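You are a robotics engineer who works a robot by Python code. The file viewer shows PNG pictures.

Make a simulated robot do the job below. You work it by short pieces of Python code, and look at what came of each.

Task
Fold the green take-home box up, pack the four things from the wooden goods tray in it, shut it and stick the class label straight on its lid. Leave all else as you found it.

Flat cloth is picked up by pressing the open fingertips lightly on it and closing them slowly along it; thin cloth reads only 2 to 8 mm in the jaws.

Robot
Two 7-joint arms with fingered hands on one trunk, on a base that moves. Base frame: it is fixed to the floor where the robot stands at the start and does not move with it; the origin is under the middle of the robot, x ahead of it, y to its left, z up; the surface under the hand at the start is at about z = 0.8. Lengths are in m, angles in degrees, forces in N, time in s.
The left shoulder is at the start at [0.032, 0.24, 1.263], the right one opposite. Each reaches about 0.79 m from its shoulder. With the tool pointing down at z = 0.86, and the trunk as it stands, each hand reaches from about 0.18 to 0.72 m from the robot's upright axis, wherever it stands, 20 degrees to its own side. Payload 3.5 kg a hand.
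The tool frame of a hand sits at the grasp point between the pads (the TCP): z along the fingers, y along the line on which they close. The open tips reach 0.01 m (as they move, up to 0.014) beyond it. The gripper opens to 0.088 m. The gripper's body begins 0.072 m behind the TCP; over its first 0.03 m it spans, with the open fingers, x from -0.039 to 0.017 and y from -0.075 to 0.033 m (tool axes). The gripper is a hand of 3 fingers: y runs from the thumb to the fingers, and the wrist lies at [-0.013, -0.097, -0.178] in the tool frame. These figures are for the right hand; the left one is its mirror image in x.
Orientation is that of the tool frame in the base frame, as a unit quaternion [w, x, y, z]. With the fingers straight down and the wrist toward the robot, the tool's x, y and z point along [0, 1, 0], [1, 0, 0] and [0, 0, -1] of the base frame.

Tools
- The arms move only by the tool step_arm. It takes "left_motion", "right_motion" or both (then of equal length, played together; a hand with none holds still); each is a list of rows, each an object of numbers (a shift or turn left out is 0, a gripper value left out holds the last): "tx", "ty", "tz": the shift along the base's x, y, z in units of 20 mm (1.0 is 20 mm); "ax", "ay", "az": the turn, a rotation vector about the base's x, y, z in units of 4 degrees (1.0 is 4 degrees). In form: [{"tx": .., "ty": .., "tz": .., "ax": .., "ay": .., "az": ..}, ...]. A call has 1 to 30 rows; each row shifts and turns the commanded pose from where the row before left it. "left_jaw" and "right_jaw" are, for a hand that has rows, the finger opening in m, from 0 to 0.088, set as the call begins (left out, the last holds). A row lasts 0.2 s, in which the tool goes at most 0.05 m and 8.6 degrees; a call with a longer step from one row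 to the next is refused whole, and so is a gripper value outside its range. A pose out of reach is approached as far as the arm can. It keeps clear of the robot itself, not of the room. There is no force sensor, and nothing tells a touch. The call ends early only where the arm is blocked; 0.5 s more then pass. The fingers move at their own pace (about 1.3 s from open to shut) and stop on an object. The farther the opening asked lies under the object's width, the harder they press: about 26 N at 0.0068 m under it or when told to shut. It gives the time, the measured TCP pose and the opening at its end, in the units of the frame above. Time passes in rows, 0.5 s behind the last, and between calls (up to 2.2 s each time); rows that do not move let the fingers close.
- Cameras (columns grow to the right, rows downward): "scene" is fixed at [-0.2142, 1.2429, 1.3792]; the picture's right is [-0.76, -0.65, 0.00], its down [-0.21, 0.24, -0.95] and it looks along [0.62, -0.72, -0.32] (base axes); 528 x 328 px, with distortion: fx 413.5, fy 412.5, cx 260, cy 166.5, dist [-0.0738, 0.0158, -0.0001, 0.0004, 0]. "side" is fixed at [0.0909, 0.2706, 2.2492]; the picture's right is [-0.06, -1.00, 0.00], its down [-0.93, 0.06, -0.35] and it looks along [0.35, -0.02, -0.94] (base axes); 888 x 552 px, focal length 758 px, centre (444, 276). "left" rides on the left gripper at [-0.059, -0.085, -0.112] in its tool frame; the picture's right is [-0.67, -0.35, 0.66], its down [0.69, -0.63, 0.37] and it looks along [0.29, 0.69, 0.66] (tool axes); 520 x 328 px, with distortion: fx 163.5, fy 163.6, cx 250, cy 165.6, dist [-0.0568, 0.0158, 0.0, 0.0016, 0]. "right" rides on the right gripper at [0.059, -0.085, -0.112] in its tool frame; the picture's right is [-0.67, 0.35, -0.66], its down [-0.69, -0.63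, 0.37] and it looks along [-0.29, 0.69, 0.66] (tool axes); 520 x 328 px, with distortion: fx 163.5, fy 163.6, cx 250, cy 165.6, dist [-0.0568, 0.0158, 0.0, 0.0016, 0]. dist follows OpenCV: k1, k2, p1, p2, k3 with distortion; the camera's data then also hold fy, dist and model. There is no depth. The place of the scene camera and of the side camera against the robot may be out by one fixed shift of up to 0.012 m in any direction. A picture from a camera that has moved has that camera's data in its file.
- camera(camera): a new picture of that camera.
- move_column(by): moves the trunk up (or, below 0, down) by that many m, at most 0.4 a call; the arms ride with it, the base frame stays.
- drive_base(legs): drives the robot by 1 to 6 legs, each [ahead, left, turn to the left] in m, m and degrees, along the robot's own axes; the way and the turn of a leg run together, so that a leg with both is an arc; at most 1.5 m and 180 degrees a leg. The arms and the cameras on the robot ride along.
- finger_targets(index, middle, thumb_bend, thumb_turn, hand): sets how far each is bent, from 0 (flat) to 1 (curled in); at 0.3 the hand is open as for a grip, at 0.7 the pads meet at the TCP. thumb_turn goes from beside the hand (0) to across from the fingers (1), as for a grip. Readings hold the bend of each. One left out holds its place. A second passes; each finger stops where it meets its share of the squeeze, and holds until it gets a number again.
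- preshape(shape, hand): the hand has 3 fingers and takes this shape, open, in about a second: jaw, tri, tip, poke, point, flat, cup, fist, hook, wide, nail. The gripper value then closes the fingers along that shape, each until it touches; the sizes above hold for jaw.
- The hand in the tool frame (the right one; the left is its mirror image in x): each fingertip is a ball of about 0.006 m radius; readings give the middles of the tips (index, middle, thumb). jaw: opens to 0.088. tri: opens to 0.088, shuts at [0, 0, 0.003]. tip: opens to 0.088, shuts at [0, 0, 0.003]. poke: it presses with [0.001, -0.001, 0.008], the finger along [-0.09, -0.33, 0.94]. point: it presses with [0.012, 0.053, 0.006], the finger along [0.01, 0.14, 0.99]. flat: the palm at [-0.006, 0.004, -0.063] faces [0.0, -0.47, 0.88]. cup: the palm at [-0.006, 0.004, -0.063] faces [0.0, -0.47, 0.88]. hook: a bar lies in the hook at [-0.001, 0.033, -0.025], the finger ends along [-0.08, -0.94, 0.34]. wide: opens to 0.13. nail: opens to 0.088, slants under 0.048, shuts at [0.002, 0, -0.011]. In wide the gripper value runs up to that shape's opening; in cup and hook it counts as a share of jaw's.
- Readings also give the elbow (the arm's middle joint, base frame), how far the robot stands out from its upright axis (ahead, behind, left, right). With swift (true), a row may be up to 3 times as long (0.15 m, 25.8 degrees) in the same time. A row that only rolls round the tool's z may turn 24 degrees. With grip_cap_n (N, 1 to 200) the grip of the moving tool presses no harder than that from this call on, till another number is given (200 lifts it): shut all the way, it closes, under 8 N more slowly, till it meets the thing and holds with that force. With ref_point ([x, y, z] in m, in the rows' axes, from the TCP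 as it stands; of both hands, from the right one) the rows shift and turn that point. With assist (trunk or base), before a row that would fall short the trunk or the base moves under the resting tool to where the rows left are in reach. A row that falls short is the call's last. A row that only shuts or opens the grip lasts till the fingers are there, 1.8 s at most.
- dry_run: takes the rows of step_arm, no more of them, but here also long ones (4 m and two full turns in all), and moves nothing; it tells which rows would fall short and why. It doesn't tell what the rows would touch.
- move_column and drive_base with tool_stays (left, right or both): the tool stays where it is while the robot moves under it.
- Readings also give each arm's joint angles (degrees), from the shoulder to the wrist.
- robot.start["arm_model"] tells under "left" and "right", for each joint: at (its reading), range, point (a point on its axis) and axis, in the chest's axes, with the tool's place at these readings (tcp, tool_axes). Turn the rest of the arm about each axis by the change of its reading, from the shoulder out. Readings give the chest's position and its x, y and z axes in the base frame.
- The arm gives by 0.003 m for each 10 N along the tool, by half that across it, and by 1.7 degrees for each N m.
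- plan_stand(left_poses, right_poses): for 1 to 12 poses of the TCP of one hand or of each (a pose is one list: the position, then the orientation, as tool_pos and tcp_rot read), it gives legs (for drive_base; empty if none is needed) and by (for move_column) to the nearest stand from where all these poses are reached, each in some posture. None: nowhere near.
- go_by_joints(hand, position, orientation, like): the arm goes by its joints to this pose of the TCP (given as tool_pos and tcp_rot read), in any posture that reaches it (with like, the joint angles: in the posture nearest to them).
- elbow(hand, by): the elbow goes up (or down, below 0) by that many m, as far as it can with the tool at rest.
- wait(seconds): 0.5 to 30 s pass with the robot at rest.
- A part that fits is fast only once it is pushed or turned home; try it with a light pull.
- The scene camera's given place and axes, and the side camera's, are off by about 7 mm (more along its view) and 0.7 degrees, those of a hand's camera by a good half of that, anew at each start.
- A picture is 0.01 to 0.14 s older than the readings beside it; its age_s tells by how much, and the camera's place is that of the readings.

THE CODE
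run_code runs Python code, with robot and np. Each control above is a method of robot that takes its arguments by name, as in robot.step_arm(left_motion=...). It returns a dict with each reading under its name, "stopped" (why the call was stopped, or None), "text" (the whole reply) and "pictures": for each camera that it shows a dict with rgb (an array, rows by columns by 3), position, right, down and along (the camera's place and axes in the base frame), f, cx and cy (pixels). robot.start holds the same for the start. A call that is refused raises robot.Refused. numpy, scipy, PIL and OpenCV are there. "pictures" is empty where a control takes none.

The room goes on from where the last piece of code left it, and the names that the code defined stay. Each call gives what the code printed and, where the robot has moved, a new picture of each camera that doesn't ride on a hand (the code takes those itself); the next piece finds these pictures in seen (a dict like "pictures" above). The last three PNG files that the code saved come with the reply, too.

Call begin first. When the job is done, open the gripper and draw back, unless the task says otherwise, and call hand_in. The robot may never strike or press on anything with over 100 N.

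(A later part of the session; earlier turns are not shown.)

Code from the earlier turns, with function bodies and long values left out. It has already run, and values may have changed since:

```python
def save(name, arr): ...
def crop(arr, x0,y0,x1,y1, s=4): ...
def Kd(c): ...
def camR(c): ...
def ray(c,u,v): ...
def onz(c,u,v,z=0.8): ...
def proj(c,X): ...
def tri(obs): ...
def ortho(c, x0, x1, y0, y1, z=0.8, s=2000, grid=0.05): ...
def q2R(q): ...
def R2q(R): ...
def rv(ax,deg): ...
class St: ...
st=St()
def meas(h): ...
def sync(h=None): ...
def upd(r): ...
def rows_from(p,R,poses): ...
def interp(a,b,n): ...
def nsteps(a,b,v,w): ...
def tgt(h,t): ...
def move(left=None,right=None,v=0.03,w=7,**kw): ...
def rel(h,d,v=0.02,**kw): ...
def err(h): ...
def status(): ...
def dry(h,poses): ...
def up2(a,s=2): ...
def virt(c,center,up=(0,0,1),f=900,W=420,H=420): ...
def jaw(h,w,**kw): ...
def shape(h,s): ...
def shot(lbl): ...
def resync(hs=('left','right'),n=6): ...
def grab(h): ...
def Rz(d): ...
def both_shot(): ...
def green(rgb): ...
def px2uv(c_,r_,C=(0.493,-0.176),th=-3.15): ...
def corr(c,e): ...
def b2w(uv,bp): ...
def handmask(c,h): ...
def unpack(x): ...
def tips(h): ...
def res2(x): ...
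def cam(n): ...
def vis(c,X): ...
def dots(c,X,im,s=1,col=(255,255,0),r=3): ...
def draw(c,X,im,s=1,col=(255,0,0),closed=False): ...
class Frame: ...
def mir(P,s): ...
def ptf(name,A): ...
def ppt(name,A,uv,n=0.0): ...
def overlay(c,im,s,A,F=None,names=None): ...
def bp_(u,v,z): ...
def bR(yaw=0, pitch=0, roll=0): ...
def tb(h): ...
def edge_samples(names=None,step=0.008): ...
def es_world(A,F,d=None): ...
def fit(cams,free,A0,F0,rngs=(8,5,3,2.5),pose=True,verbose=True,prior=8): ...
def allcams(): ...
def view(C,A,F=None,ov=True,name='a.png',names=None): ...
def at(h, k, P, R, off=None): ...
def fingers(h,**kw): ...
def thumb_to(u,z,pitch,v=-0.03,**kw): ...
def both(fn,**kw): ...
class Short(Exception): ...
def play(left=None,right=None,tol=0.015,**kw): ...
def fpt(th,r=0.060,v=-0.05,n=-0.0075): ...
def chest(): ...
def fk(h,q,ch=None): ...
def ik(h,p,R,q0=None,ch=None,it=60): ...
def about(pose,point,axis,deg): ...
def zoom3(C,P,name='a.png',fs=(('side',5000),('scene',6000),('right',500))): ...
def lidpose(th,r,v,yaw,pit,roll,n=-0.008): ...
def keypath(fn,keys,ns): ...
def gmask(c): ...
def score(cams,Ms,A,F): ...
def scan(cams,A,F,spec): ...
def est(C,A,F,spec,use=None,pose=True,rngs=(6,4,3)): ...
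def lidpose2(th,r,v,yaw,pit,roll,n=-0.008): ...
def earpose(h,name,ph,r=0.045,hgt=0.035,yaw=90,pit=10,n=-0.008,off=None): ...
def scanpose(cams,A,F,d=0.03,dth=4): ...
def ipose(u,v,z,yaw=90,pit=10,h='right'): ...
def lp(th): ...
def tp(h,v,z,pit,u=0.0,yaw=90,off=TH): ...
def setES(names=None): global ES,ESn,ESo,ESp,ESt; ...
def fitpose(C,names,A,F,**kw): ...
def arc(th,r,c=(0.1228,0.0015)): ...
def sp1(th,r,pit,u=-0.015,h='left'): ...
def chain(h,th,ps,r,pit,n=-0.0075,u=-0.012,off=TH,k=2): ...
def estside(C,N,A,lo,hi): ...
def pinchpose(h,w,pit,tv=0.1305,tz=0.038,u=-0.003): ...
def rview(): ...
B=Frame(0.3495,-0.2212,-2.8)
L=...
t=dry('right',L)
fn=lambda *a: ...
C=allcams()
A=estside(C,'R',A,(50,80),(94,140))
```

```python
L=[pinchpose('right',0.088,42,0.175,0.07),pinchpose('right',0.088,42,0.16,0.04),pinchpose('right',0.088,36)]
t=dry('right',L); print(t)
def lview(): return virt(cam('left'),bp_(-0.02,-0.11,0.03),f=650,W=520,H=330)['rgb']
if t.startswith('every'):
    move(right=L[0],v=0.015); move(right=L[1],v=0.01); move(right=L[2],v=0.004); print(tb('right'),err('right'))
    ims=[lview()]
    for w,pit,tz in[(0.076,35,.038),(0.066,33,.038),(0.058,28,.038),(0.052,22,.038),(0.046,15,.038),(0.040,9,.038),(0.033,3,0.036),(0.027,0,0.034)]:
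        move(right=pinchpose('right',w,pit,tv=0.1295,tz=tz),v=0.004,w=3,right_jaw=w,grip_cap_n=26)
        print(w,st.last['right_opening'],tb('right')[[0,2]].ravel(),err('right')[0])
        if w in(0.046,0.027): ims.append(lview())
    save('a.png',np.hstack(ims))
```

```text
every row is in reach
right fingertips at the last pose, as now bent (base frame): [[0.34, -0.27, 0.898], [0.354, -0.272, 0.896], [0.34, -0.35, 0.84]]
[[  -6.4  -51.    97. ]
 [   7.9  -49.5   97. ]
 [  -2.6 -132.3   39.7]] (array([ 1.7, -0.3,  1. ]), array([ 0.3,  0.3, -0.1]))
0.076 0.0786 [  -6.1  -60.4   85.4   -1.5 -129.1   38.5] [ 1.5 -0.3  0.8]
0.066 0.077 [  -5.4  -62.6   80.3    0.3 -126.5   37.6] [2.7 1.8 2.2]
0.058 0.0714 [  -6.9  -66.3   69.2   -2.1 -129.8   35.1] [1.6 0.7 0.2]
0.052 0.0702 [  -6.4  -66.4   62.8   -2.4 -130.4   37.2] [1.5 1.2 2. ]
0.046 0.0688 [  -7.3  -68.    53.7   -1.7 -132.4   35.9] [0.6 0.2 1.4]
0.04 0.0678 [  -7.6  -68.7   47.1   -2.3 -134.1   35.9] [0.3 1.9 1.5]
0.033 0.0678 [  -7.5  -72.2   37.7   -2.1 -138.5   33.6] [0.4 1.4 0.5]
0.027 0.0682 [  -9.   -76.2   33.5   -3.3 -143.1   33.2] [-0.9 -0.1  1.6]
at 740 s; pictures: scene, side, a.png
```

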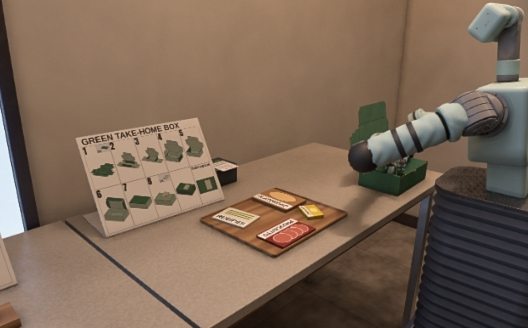

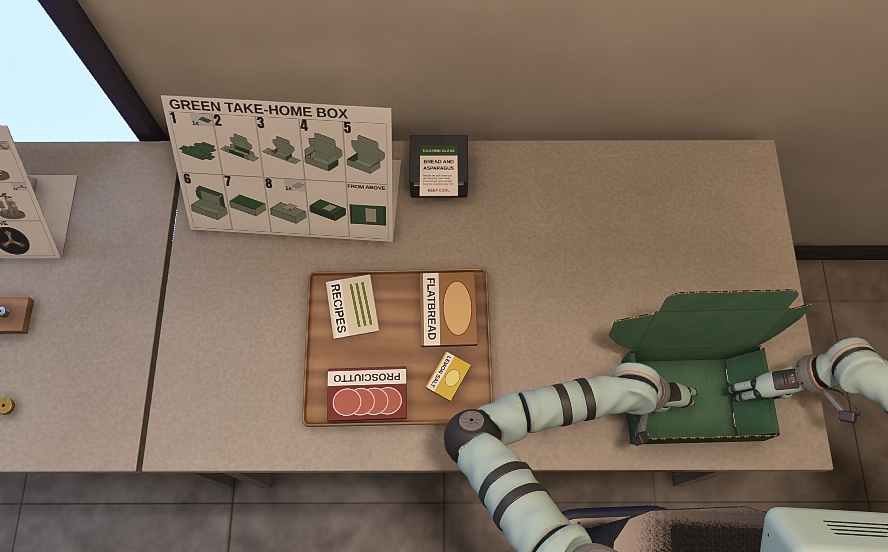

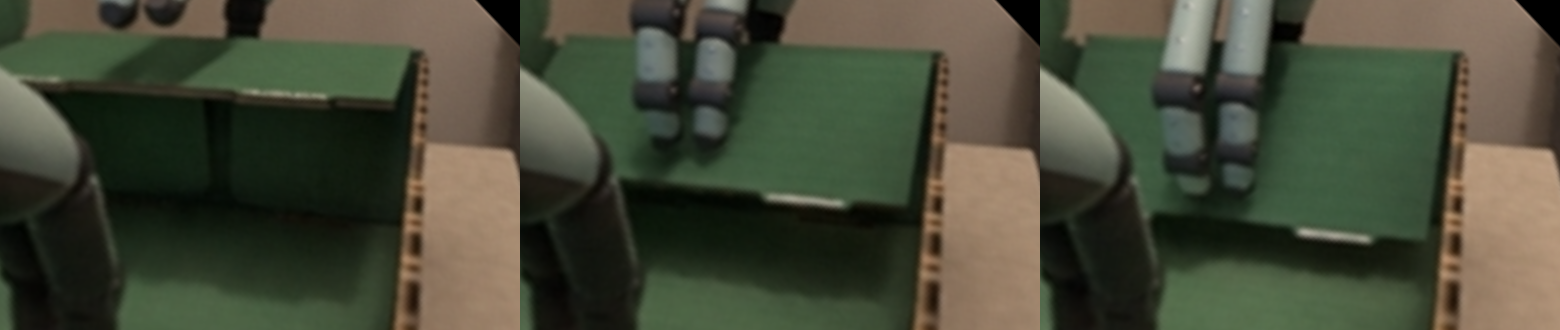

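```python
print(st.last['right_fingertips'],st.last['right_bend'])
jaw('right',0.0,grip_cap_n=26); print(st.last['right_opening'],tb('right')[[0,2]].ravel(),err('right')[0],st.last['time'])
ims=[lview()]
upd(robot.wait(seconds=1.5)); print(st.last['right_opening'],tb('right')[[0,2]].ravel(),err('right')[0]); ims.append(lview())
save('a.png',np.hstack(ims))
```

```text
[[0.0054, 0.0339, 0.0042], [-0.0092, 0.0387, 0.0038], [-0.0009, -0.033, 0.0043]] [0.44, 0.39, 0.39, 0.99]
0.0682 [  -8.9  -76.3   33.5   -3.2 -143.3   33. ] [-0.8 -0.3  1.5] 747.1
0.0682 [  -8.9  -76.4   33.4   -3.2 -143.3   33.1] [-0.8 -0.3  1.5]
at 750 s; pictures: scene, side, a.png
```

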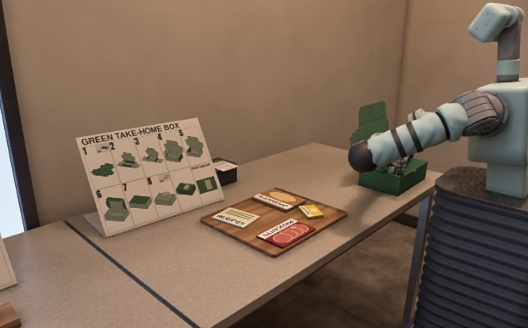

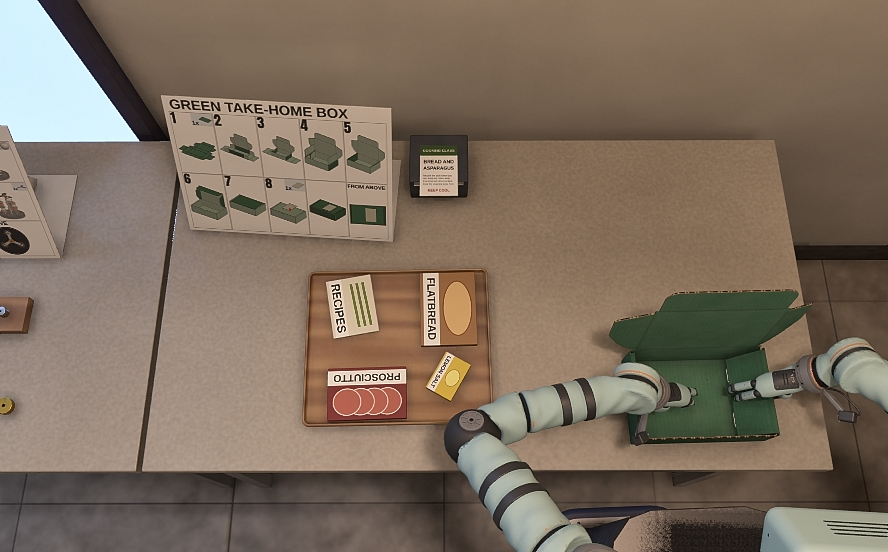

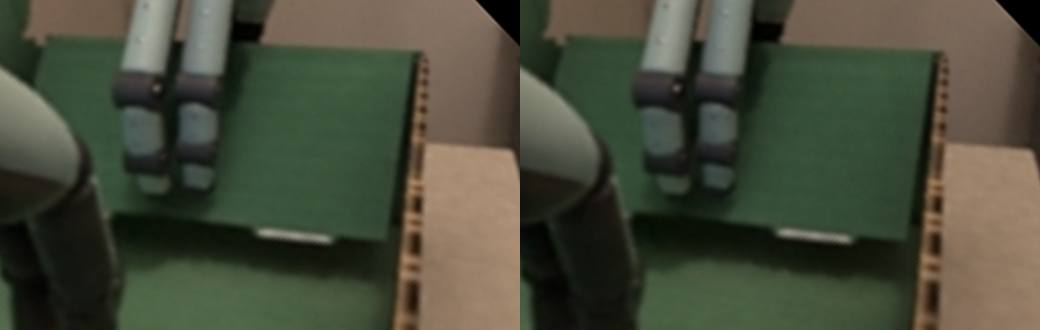

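```python
move(right=st.cmd['right'][0]+B.R@np.array([0,-0.003,0.006]),right_jaw=0.074,v=0.003); print(st.last['right_opening'],tb('right')[[0,2]].ravel())
upd(robot.wait(seconds=0.5)); ims=[lview()]
move(right=st.cmd['right'][0]+B.R@np.array([0,0.002,-0.003]),right_jaw=0.0,grip_cap_n=200,v=0.001); upd(robot.wait(seconds=1)); print(st.last['right_opening'],tb('right')[[0,2]].ravel(),err('right')[0]); ims.append(lview())
save('a.png',np.hstack(ims))
```

```text
0.075 [  -6.1  -66.8   39.9   -1.7 -155.    39.5]
0.0231 [  -6.8  -90.5   37.3   -1.7 -120.9   39.1] [ 1.2 -3.2  0.7]
at 759 s; pictures: scene, side, a.png
```

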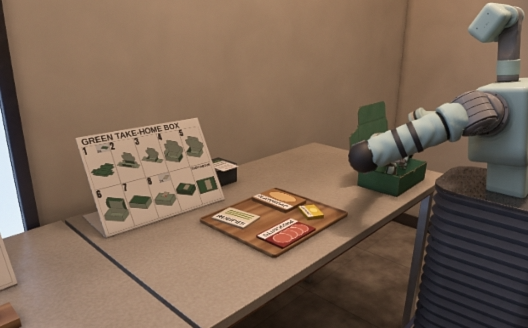

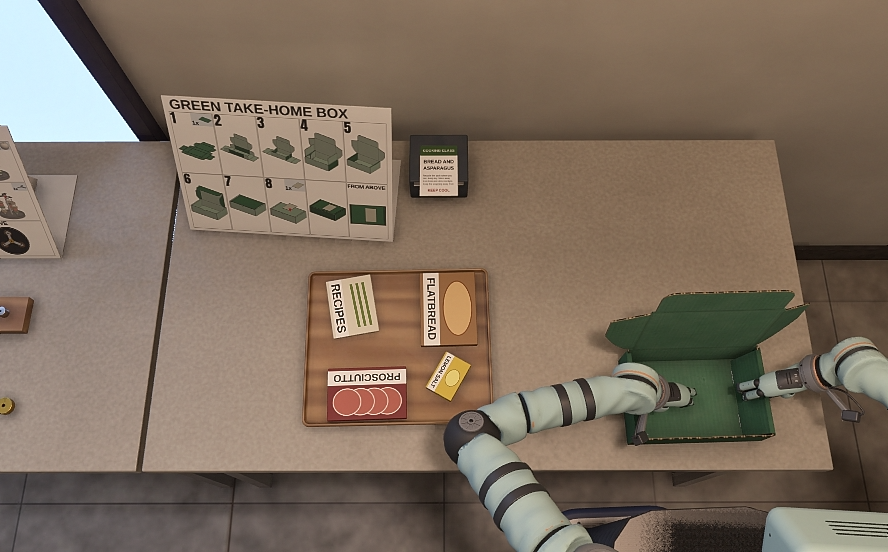

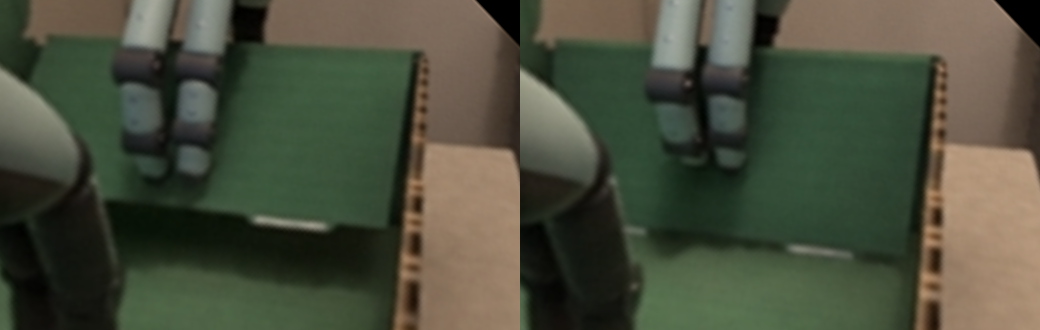

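```python
ims=[]
move(right=st.cmd['right'][0]+B.R@np.array([0,-0.002,0]),v=0.002)
P0=st.cmd['right']; piv=tips('right')[2]
for a in (5,10,15):
    P=about(P0,piv,B.R[:,0],a); P=(P[0]+[0,0,0.0002*a],P[1])
    move(right=P,v=0.002,w=2); print(a,st.last['right_opening'],tb('right')[[0,2]].ravel(),err('right')[0]); ims.append(lview())
save('a.png',np.hstack(ims))
```

```text
5 0.0225 [  -6.2  -90.6   40.5   -0.8 -119.2   38.8] [ 1.9 -1.6  0.2]
10 0.0223 [  -7.4  -93.5   40.7   -2.8 -120.5   38.1] [ 0.5 -2.1 -1.5]
15 0.0218 [  -6.6  -93.9   45.4   -2.5 -120.3   39.7] [ 0.8 -2.2 -1.2]
at 762 s; pictures: scene, side, a.png
```

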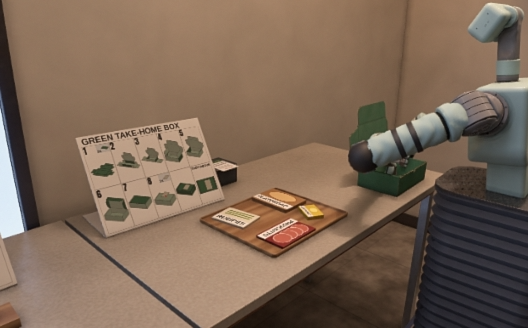

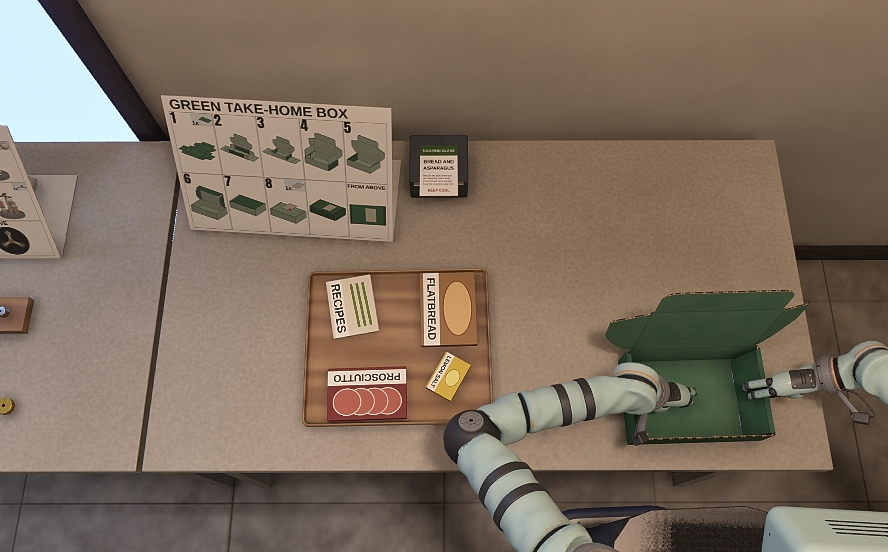

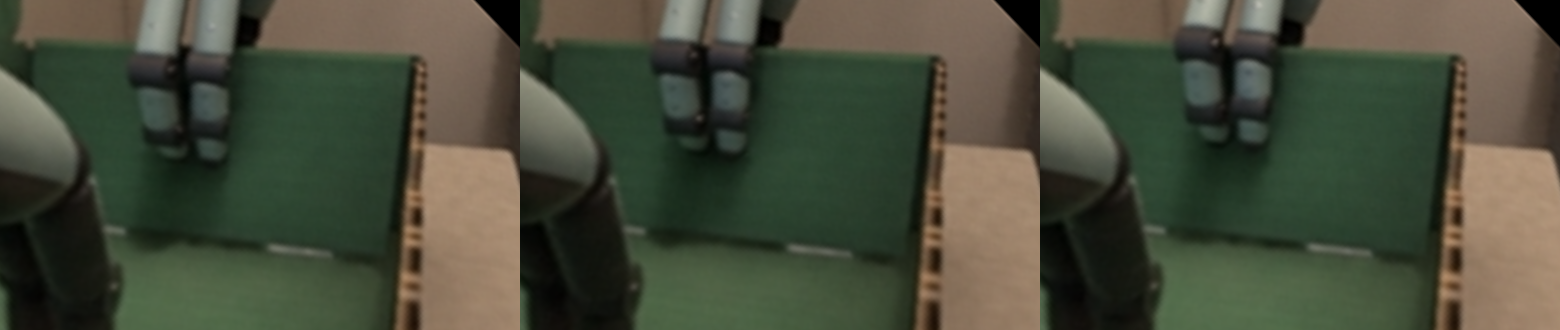

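```python
A.update(sideR=91,brR=82,inR=82,back=86,lid=-3.5)
C=allcams(); B=fitpose(C,['sideL','sideR','lid','dustL','dustR','tuck'],A,Frame(B.x,B.y+0.005,B.th),rngs=(6,3))
move(right=st.cmd['right'][0],right_jaw=0.036)
move(right=pinchpose('right',0.036,-3,tv=0.136,tz=0.029),v=0.004,w=3); print(st.last['right_opening'],tb('right')[[0,2]].ravel(),err('right')[0])
ims=[]
for w in(0.028,0.021,0.012,0.0):
    move(right=pinchpose('right',max(w,0.018),-3,tv=0.129 if w>0.025 else 0.127,tz=0.028),right_jaw=w,grip_cap_n=200,v=0.004); print(w,st.last['right_opening'],tb('right')[[0,2]].ravel(),err('right')[0])
ims.append(lview())
P0=st.cmd['right']; piv=tips('right')[2]
for a in (5,10,15):
    P=about(P0,piv,B.R[:,0],a); P=(P[0]+[0,0,0.0002*a],P[1])
    move(right=P,v=0.002,w=2); print(a,st.last['right_opening'],tb('right')[[0,2]].ravel(),err('right')[0])
    if a>5: ims.append(lview())
    if st.last['right_opening']<0.012: break
save('a.png',np.hstack(ims))
```

```text
Frame(0.3493,-0.2132,-2.67) {} n [118, 115, 34, 37] med 0.49
0.0391 [  -6.6  -83.7   25.6   -2.5 -136.    29.6] [1.7 1.3 1.5]
0.028 0.0325 [  -7.   -87.1   26.2   -2.4 -130.    30.4] [1.1 1.3 1.3]
0.021 0.0244 [  -6.9  -94.6   25.4   -1.8 -129.4   29. ] [ 1.4 -0.8  0.5]
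0.012 0.0211 [  -6.9  -97.9   26.8   -2.6 -128.7   30. ] [0.3 0.5 1.5]
0.0 0.0202 [  -6.6  -99.6   27.2   -1.9 -129.6   29.8] [ 1.  -0.4  1.3]
5 0.0189 [  -5.5 -103.9   28.5   -1.9 -130.7   28.3] [ 0.9 -3.7 -1.8]
10 0.0165 [  -6.  -105.1   31.1   -0.1 -128.8   29.4] [ 2.7 -3.6 -2.3]
15 0.0164 [  -8.4 -105.3   34.9   -2.6 -128.8   31.4] [ 0.3 -3.4 -1.8]
at 773 s; pictures: scene, side, a.png
```

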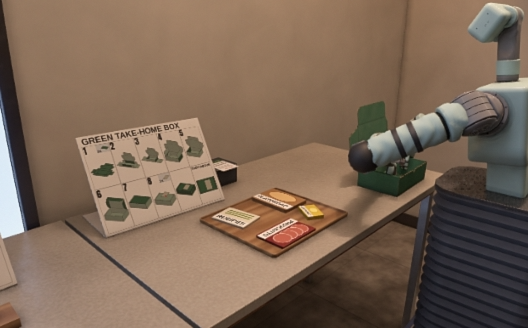

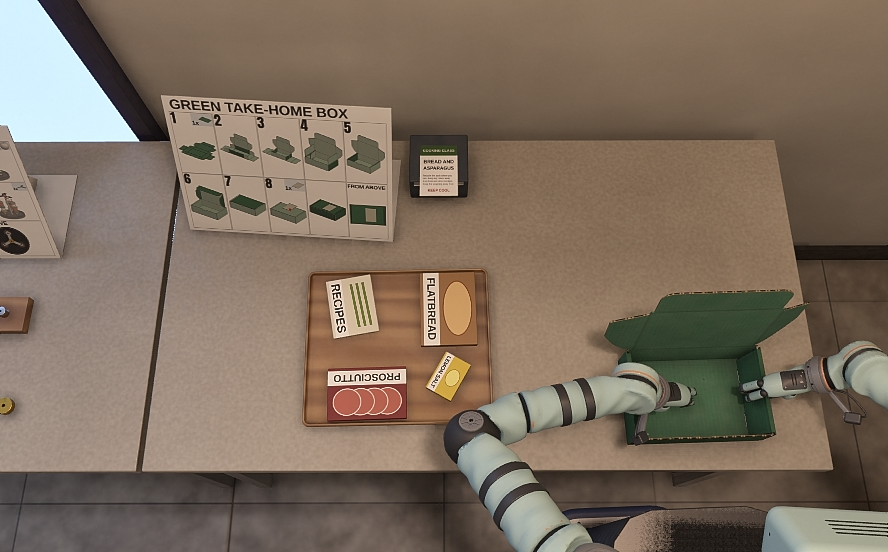

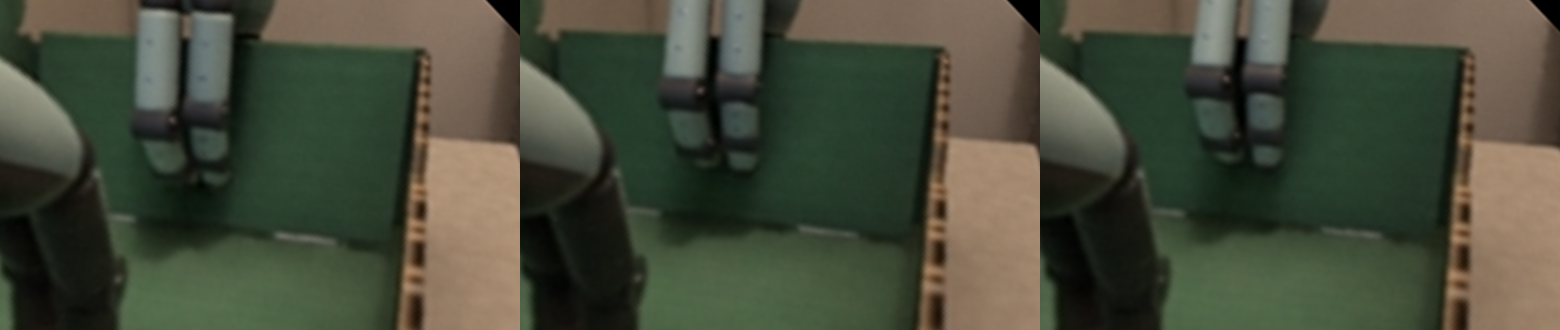

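```python
import inspect
status()
print(tb('right'), tb('left'))
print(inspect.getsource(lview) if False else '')
lview()
print(B.x,B.y,B.th, A)
print(P0, piv)
```

```text
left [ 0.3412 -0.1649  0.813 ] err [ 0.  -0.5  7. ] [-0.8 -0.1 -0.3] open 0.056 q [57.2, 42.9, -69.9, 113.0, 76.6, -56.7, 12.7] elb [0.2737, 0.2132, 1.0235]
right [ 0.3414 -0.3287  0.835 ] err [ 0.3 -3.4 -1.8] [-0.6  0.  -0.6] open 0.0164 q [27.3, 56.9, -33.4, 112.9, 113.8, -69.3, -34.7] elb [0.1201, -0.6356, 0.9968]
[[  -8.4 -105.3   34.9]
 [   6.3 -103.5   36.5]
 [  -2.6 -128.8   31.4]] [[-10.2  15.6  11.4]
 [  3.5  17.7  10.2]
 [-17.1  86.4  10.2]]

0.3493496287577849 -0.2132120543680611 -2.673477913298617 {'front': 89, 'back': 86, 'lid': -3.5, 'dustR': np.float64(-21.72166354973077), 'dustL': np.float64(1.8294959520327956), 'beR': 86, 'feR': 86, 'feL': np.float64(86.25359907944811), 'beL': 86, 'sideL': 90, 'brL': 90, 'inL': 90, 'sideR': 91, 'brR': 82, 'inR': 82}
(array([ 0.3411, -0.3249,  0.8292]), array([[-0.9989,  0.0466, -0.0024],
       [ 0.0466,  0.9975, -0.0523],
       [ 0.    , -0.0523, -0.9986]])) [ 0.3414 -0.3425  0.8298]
at 773 s; pictures: none, as the robot has not moved
```

```python
C=allcams()
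print(C.keys())
for k in ['left','right','side']:
    save('c_'+k+'.png',up2(C[k]['rgb']) if k!='side' else C[k]['rgb'])
import dis
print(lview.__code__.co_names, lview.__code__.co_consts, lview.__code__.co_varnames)
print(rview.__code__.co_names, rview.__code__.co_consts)
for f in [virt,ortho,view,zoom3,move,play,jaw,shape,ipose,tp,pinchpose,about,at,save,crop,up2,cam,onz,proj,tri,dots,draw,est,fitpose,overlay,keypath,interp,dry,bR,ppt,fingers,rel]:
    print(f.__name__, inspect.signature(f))
```

```text
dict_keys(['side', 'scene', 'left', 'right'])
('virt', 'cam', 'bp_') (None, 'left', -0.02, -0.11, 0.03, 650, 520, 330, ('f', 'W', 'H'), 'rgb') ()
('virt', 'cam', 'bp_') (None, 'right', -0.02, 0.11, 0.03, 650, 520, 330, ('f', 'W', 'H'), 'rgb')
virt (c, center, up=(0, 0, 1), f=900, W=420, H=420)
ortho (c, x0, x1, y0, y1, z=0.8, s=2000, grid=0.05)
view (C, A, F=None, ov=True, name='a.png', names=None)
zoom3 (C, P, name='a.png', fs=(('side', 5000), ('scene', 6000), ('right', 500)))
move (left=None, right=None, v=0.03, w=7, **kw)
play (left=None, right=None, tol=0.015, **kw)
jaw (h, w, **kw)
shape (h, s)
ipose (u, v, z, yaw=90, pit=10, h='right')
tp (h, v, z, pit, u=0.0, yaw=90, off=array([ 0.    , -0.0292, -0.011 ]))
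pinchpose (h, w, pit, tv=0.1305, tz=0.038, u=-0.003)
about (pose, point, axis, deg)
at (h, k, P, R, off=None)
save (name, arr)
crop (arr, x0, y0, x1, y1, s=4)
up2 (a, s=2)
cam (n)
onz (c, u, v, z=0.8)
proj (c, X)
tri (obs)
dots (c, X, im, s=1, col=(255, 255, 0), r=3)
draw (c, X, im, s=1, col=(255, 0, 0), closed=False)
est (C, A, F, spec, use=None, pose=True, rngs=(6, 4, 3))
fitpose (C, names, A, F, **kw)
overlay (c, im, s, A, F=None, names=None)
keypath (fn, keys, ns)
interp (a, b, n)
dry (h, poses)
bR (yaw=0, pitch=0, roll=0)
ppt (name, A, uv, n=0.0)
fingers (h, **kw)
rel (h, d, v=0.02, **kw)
at 773 s; pictures: c_left.png, c_right.png, c_side.png
```

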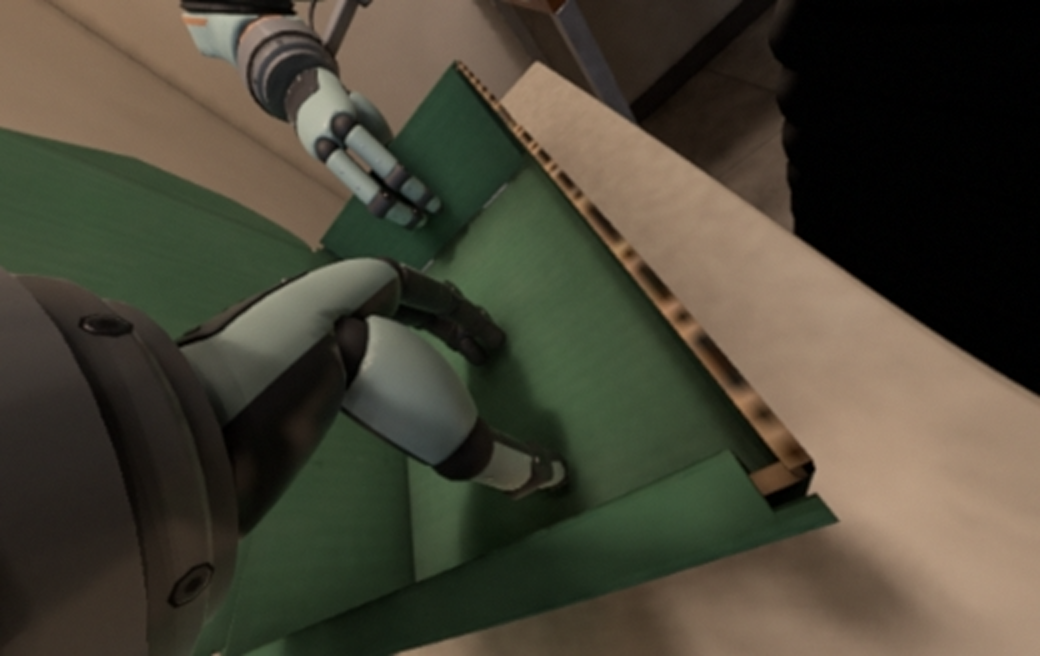

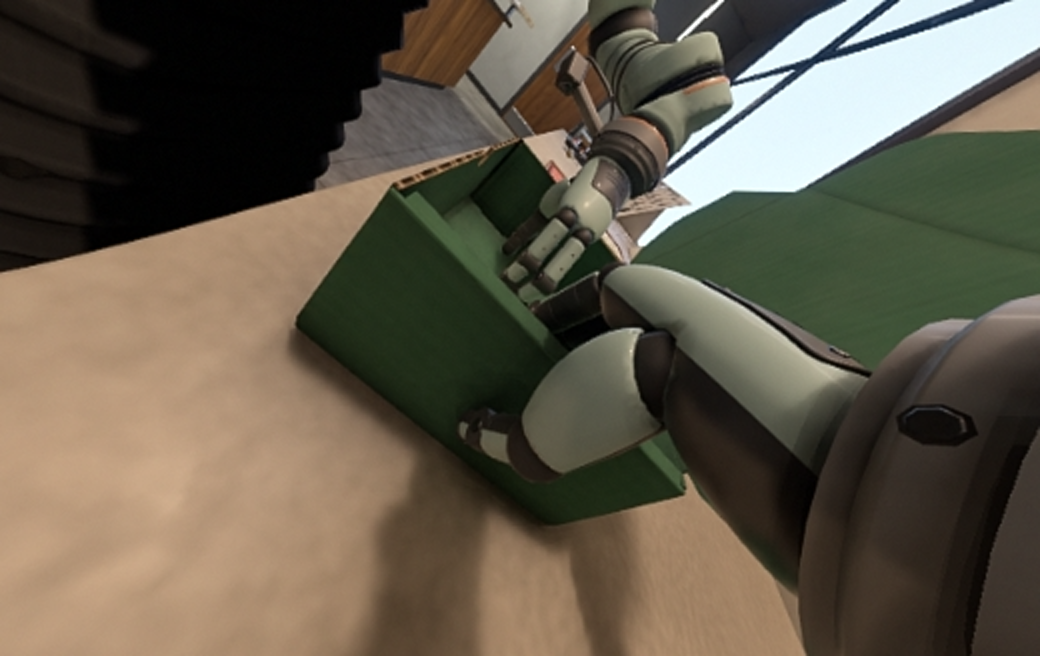

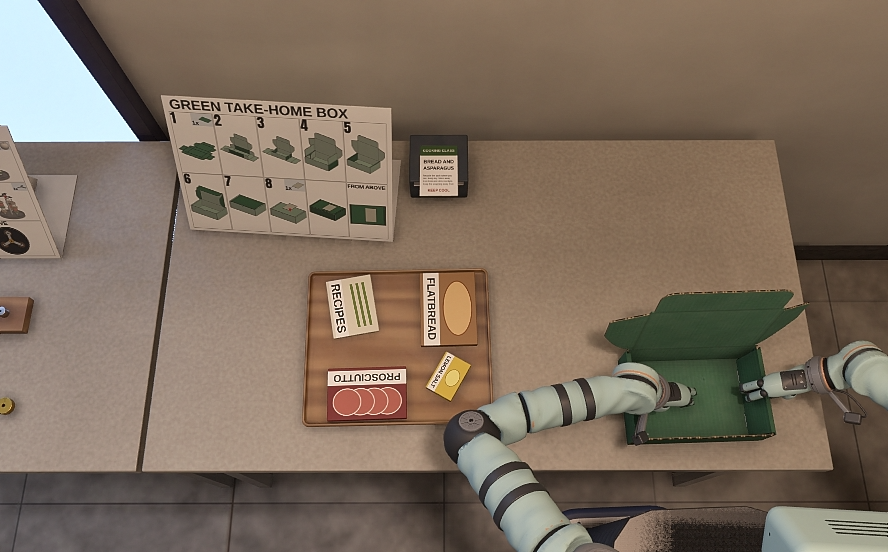

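```python
def shiftb(h,du=0,dv=0,dz=0,v=0.01):
    p,R=st.cmd[h]
    d=bp_(du,dv,0)-bp_(0,0,0)+np.array([0,0,dz])
    move(**{h:(p+d,R)},v=v)
print(st.cmd['right'][0])
for i in range(3):
    shiftb('right',dv=-0.0025)
    print(i,err('right'),st.last.get('right_opening',None))
    status()
print(tb('right'))
save('a.png',up2(lview()))
```

```text
[ 0.3411 -0.3253  0.8368]
0 (array([ 1.2, -1.6, -1.6]), array([-0.3,  0.1, -0.4])) 0.0162
left [ 0.3412 -0.1648  0.8129] err [ 0.  -0.4  6.9] [-0.8 -0.1 -0.3] open 0.0561 q [57.2, 42.9, -69.9, 113.0, 76.6, -56.7, 12.7] elb [0.2737, 0.2132, 1.0235]
right [ 0.3422 -0.3294  0.8352] err [ 1.2 -1.6 -1.6] [-0.3  0.1 -0.4] open 0.0162 q [26.9, 56.9, -33.1, 112.7, 114.4, -69.2, -35.5] elb [0.1203, -0.6341, 0.9991]
1 (array([ 1. , -0.2, -2.1]), array([-0.2,  0.1, -0.4])) 0.0151
left [ 0.3412 -0.1646  0.8131] err [ 0.  -0.2  7.1] [-0.8 -0.1 -0.3] open 0.0561 q [57.2, 42.8, -69.9, 113.0, 76.6, -56.8, 12.8] elb [0.2737, 0.2132, 1.0235]
right [ 0.3419 -0.3305  0.8347] err [ 1.  -0.2 -2.1] [-0.2  0.1 -0.4] open 0.0151 q [26.6, 57.2, -32.8, 112.6, 114.8, -69.3, -35.9] elb [0.1196, -0.6371, 0.9983]
2 (array([ 1. , -0.3, -3. ]), array([-0.2,  0.1, -0.3])) 0.0101
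left [ 0.3413 -0.1646  0.813 ] err [ 0.1 -0.2  7. ] [-0.8 -0.1 -0.3] open 0.0561 q [57.3, 42.8, -69.9, 113.0, 76.6, -56.9, 12.9] elb [0.2737, 0.2132, 1.0235]
right [ 0.3418 -0.3331  0.8338] err [ 1.  -0.3 -3. ] [-0.2  0.1 -0.3] open 0.0101 q [26.4, 57.4, -32.6, 112.4, 115.3, -69.4, -36.5] elb [0.1174, -0.6386, 0.9975]
[[  -5.6 -111.2   32.8]
 [   8.3 -111.6   34.8]
 [  -1.6 -128.    31.2]]
at 775 s; pictures: scene, side, a.png
```

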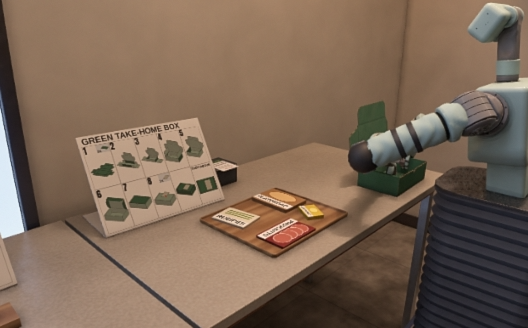

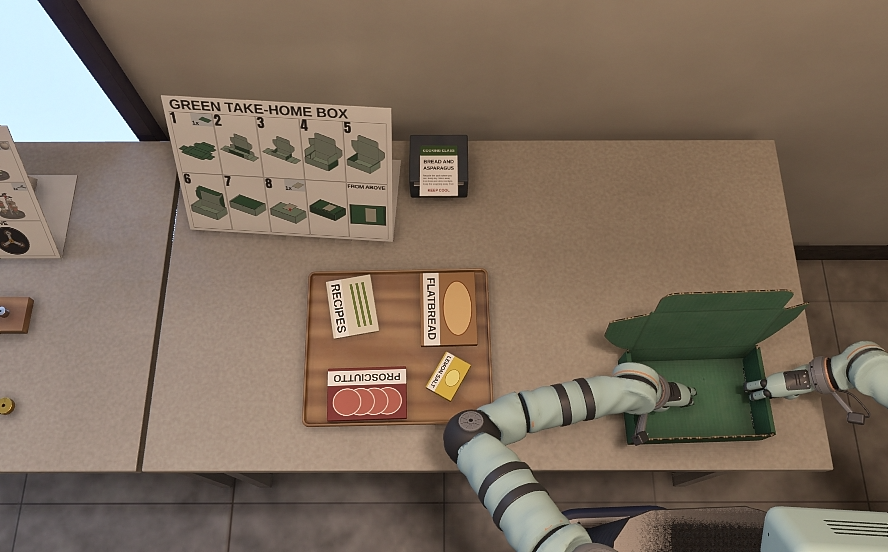

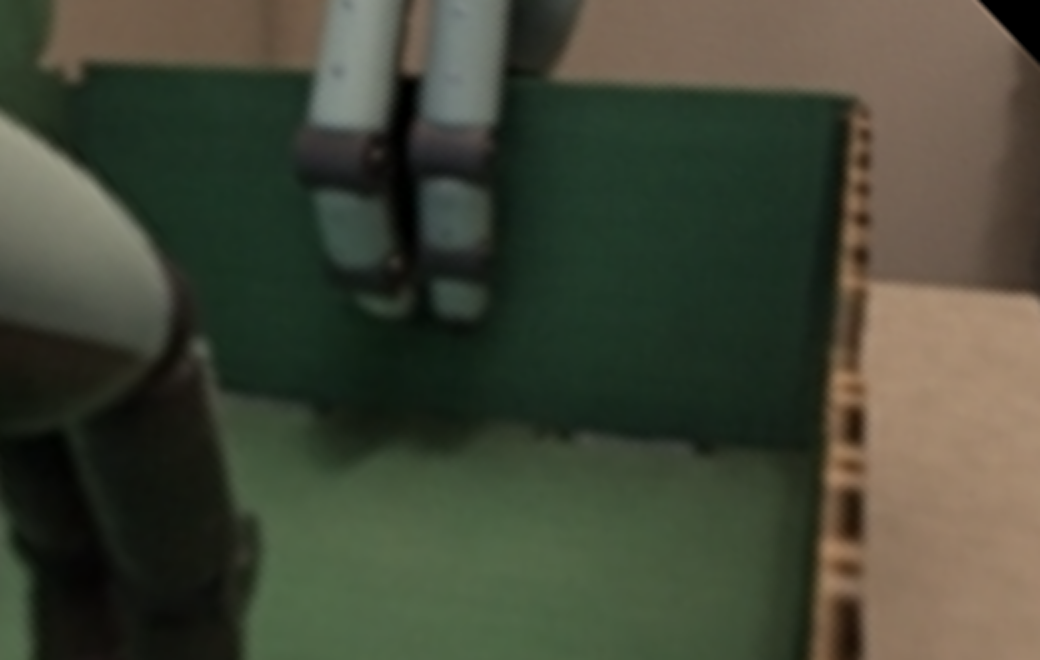

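```python
robot.wait(seconds=1.0)
p,R=meas('right') if isinstance(meas('right'),tuple) else (None,None)
print(p,R)
jaw('right',0.035)
print(tb('right'))
shiftb('right',dv=0.0,dz=0.03,v=0.015)
print(tb('right')); status()
shiftb('right',dz=0.05,v=0.02)
status()
save('a.png',up2(lview()))
```

```text
[ 0.3418 -0.3331  0.8338] [[-0.9986  0.0513  0.0093]
 [ 0.0521  0.9774  0.2048]
 [ 0.0014  0.205  -0.9788]]
[[  -7.3  -95.2   38.2]
 [   8.9  -94.3   36.8]
 [  -1.6 -140.9   28.3]]
[[  -6.5  -94.6   69.4]
 [   9.1  -95.    69.1]
 [  -1.3 -141.6   60.6]]
left [ 0.3415 -0.1637  0.8119] err [0.3 0.7 5.9] [-0.5 -0.  -0.3] open 0.0565 q [57.5, 42.6, -70.1, 112.8, 76.7, -57.2, 13.1] elb [0.2742, 0.2131, 1.0222]
right [ 0.3422 -0.3309  0.8687] err [1.4 1.9 1.9] [ 0.1 -0.  -0.4] open 0.0333 q [28.8, 60.4, -31.4, 116.0, 117.9, -69.9, -32.2] elb [0.1252, -0.646, 1.0158]
left [ 0.3415 -0.1637  0.8119] err [0.3 0.7 5.9] [-0.5 -0.  -0.3] open 0.0563 q [57.5, 42.6, -70.1, 112.8, 76.7, -57.2, 13.1] elb [0.2742, 0.2131, 1.0222]
right [ 0.3416 -0.3303  0.9188] err [0.8 2.5 2. ] [ 0.1 -0.  -0.4] open 0.0333 q [33.3, 65.0, -29.5, 120.0, 122.9, -71.2, -26.3] elb [0.1335, -0.6565, 1.0457]
at 780 s; pictures: scene, side, a.png
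```

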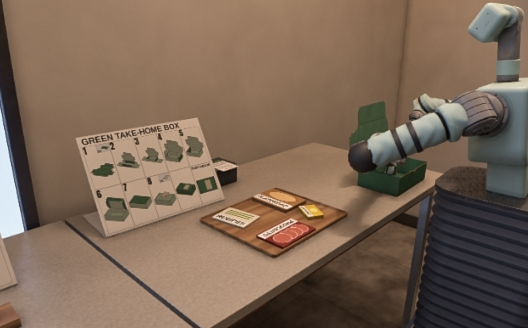

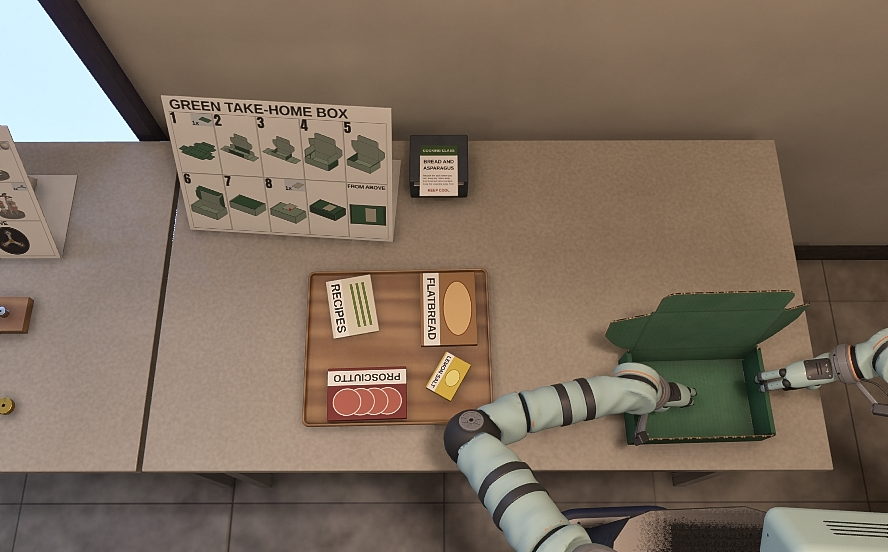

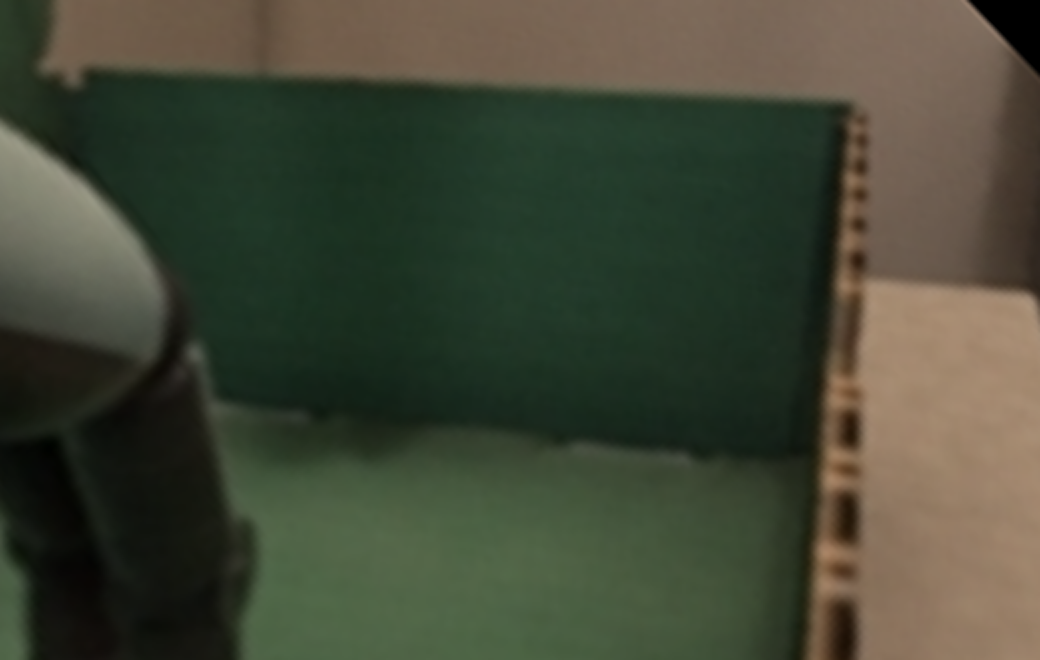

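```python
shiftb('left',dz=0.025,v=0.02)
a=lview(); b=rview()
shiftb('left',dz=0.08,dv=-0.0,v=0.03)
a2=lview(); b2=rview()
save('a.png',np.vstack([np.hstack([a,b]),np.hstack([a2,b2])]))
C=allcams()
save('b.png',np.vstack([up2(C['left']['rgb']),up2(C['right']['rgb'])]))
status()
```

```text
left [ 0.3411 -0.1634  0.9099] err [-0.1  1.  -1.1] [ 0.  -0.1 -0.3] open 0.0593 q [69.2, 48.2, -66.3, 121.8, 89.0, -64.6, 22.8] elb [0.3013, 0.2221, 1.0862]
right [ 0.3423 -0.331   0.9176] err [1.5 1.8 0.8] [ 0.2  0.1 -0.4] open 0.0333 q [33.2, 65.1, -29.4, 120.1, 123.0, -71.2, -26.4] elb [0.1342, -0.6594, 1.0461]
at 781 s; pictures: scene, side, a.png, b.png
```

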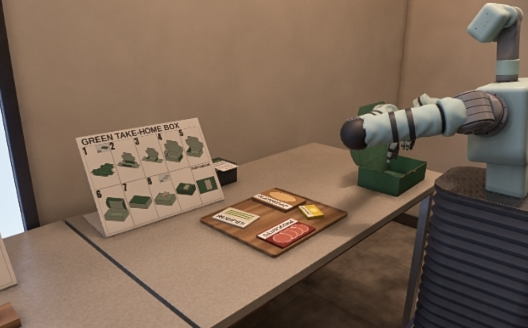

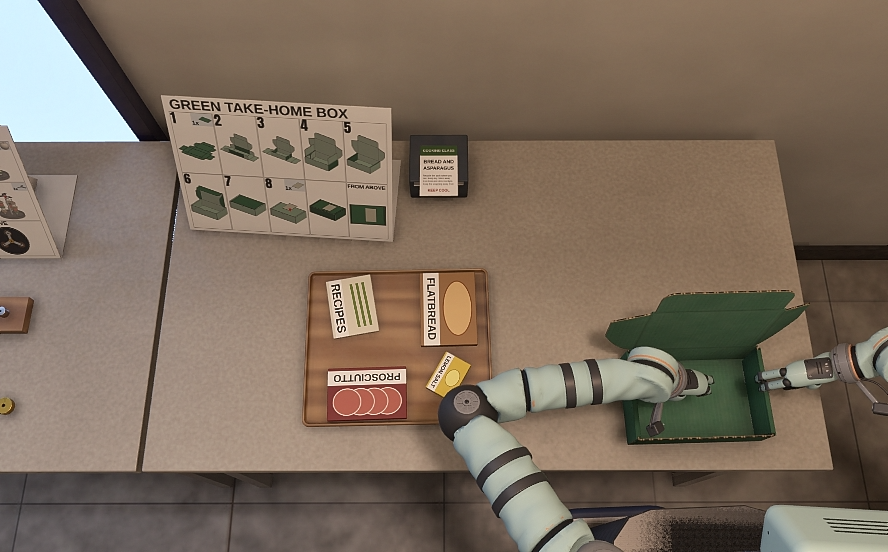

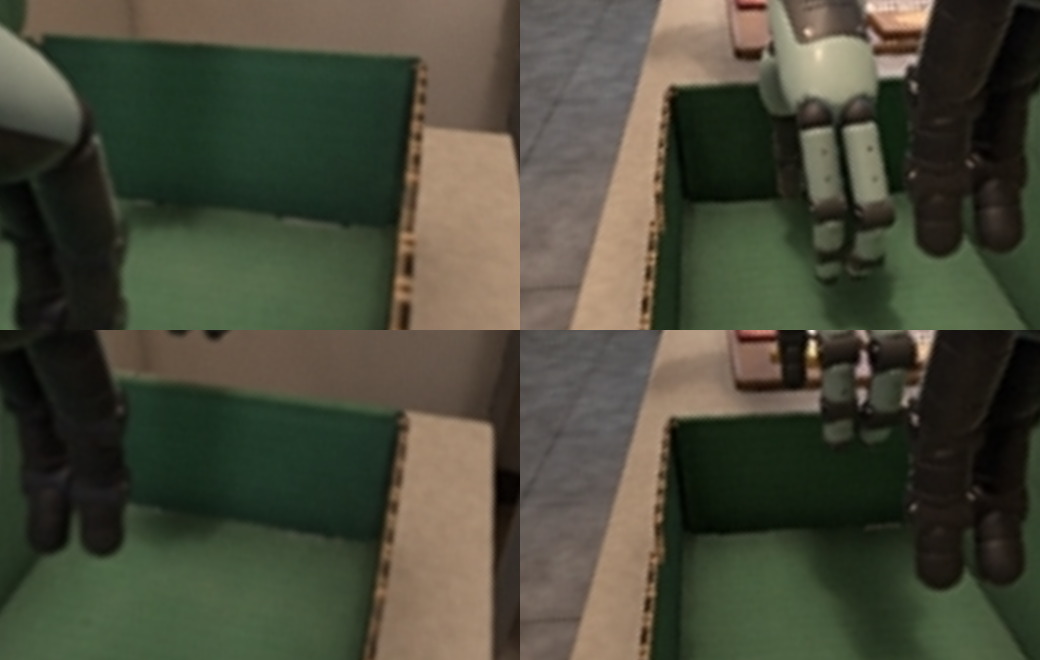

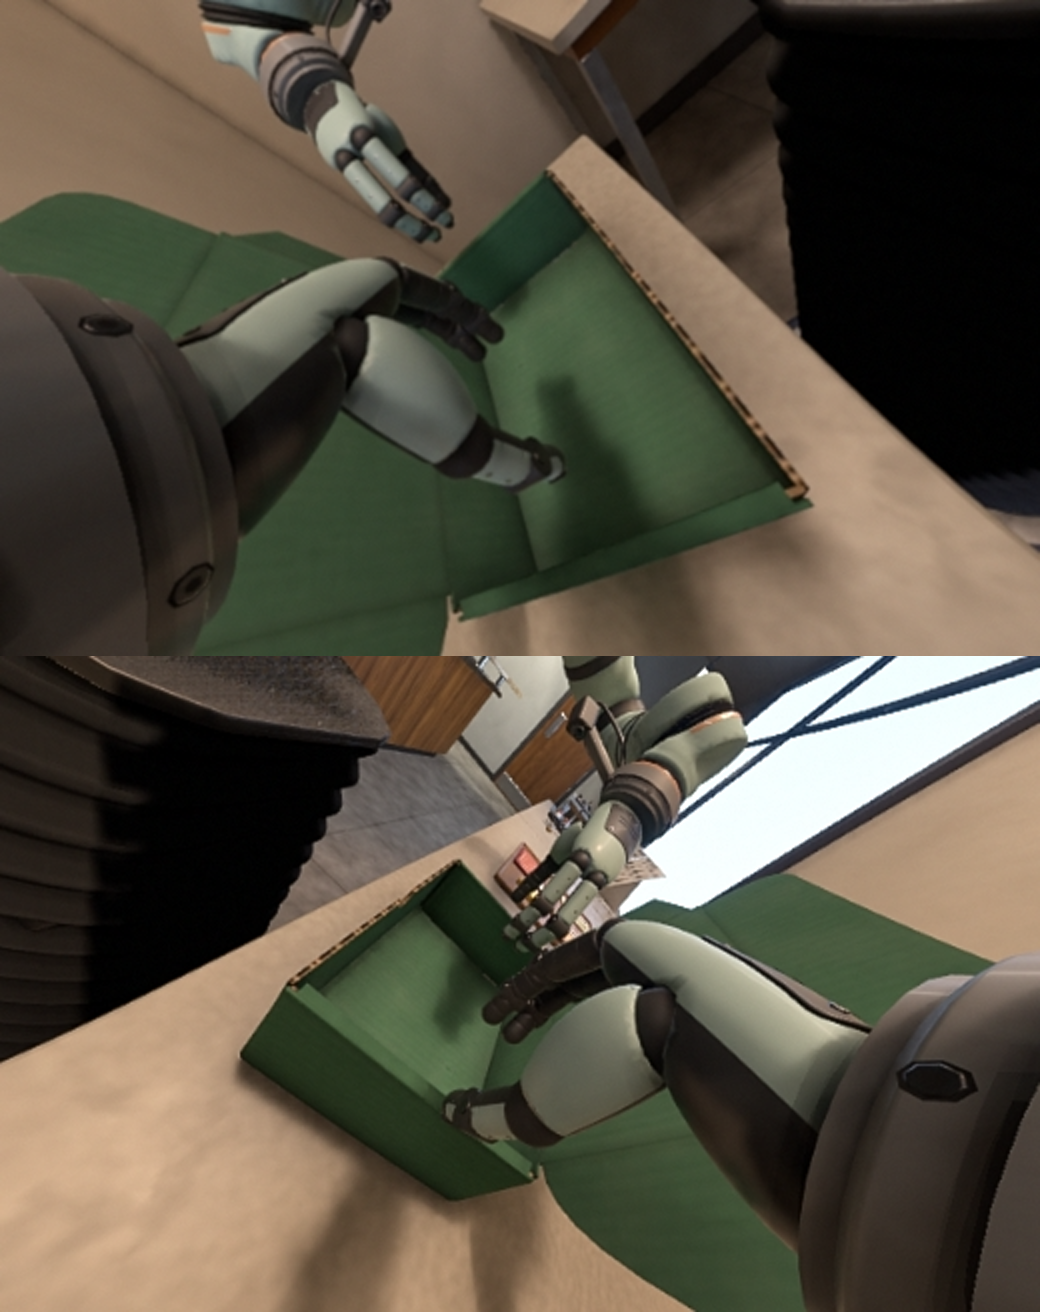

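```python
B2=fitpose(C,['base','front','back','sideL','sideR'],A,B) if False else B
def orthob(c,u0,u1,v0,v1,z,s=4000,F=None,grid=0.01):
    F=F or B
    H=int((u1-u0)*s); W=int((v1-v0)*s)
    uu,vv=np.meshgrid(u1-(np.arange(H)+.5)/s, v1-(np.arange(W)+.5)/s, indexing='ij')
    th=np.radians(F.th)
    X=np.stack([F.x+uu*np.cos(th)-vv*np.sin(th),F.y+uu*np.sin(th)+vv*np.cos(th),np.full_like(uu,0.8+z)],-1).reshape(-1,3)
    px=proj(c,X).reshape(H,W,2).astype(np.float32)
    import cv2
    im=cv2.remap(c['rgb'],px[...,0],px[...,1],cv2.INTER_CUBIC)
    if grid:
        im=im.copy()
        for g in np.arange(np.ceil(v0/grid)*grid,v1,grid):
            x=int((v1-g)*s); cv2.line(im,(x,0),(x,12),(255,255,0),1)
            if round(g/grid)%2==0: cv2.putText(im,str(int(round(g*1000))),(x-12,26),cv2.FONT_HERSHEY_SIMPLEX,0.35,(255,255,0),1)
        for g in np.arange(np.ceil(u0/grid)*grid,u1,grid):
            y=int((u1-g)*s); cv2.line(im,(0,y),(12,y),(255,255,0),1)
            if round(g/grid)%2==0: cv2.putText(im,str(int(round(g*1000))),(14,y+4),cv2.FONT_HERSHEY_SIMPLEX,0.35,(255,255,0),1)
    return im
gam=lambda im,g=0.6:(255*(im/255.)**g).astype(np.uint8)
a=orthob(C['left'],-0.09,0.09,-0.14,-0.06,0.002)
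b=orthob(C['right'],-0.09,0.09,0.06,0.14,0.002)
c=orthob(C['side'],-0.09,0.09,-0.14,-0.06,0.002)
save('a.png',gam(np.hstack([b,a,c])))
```

```text
at 781 s; pictures: a.png
```

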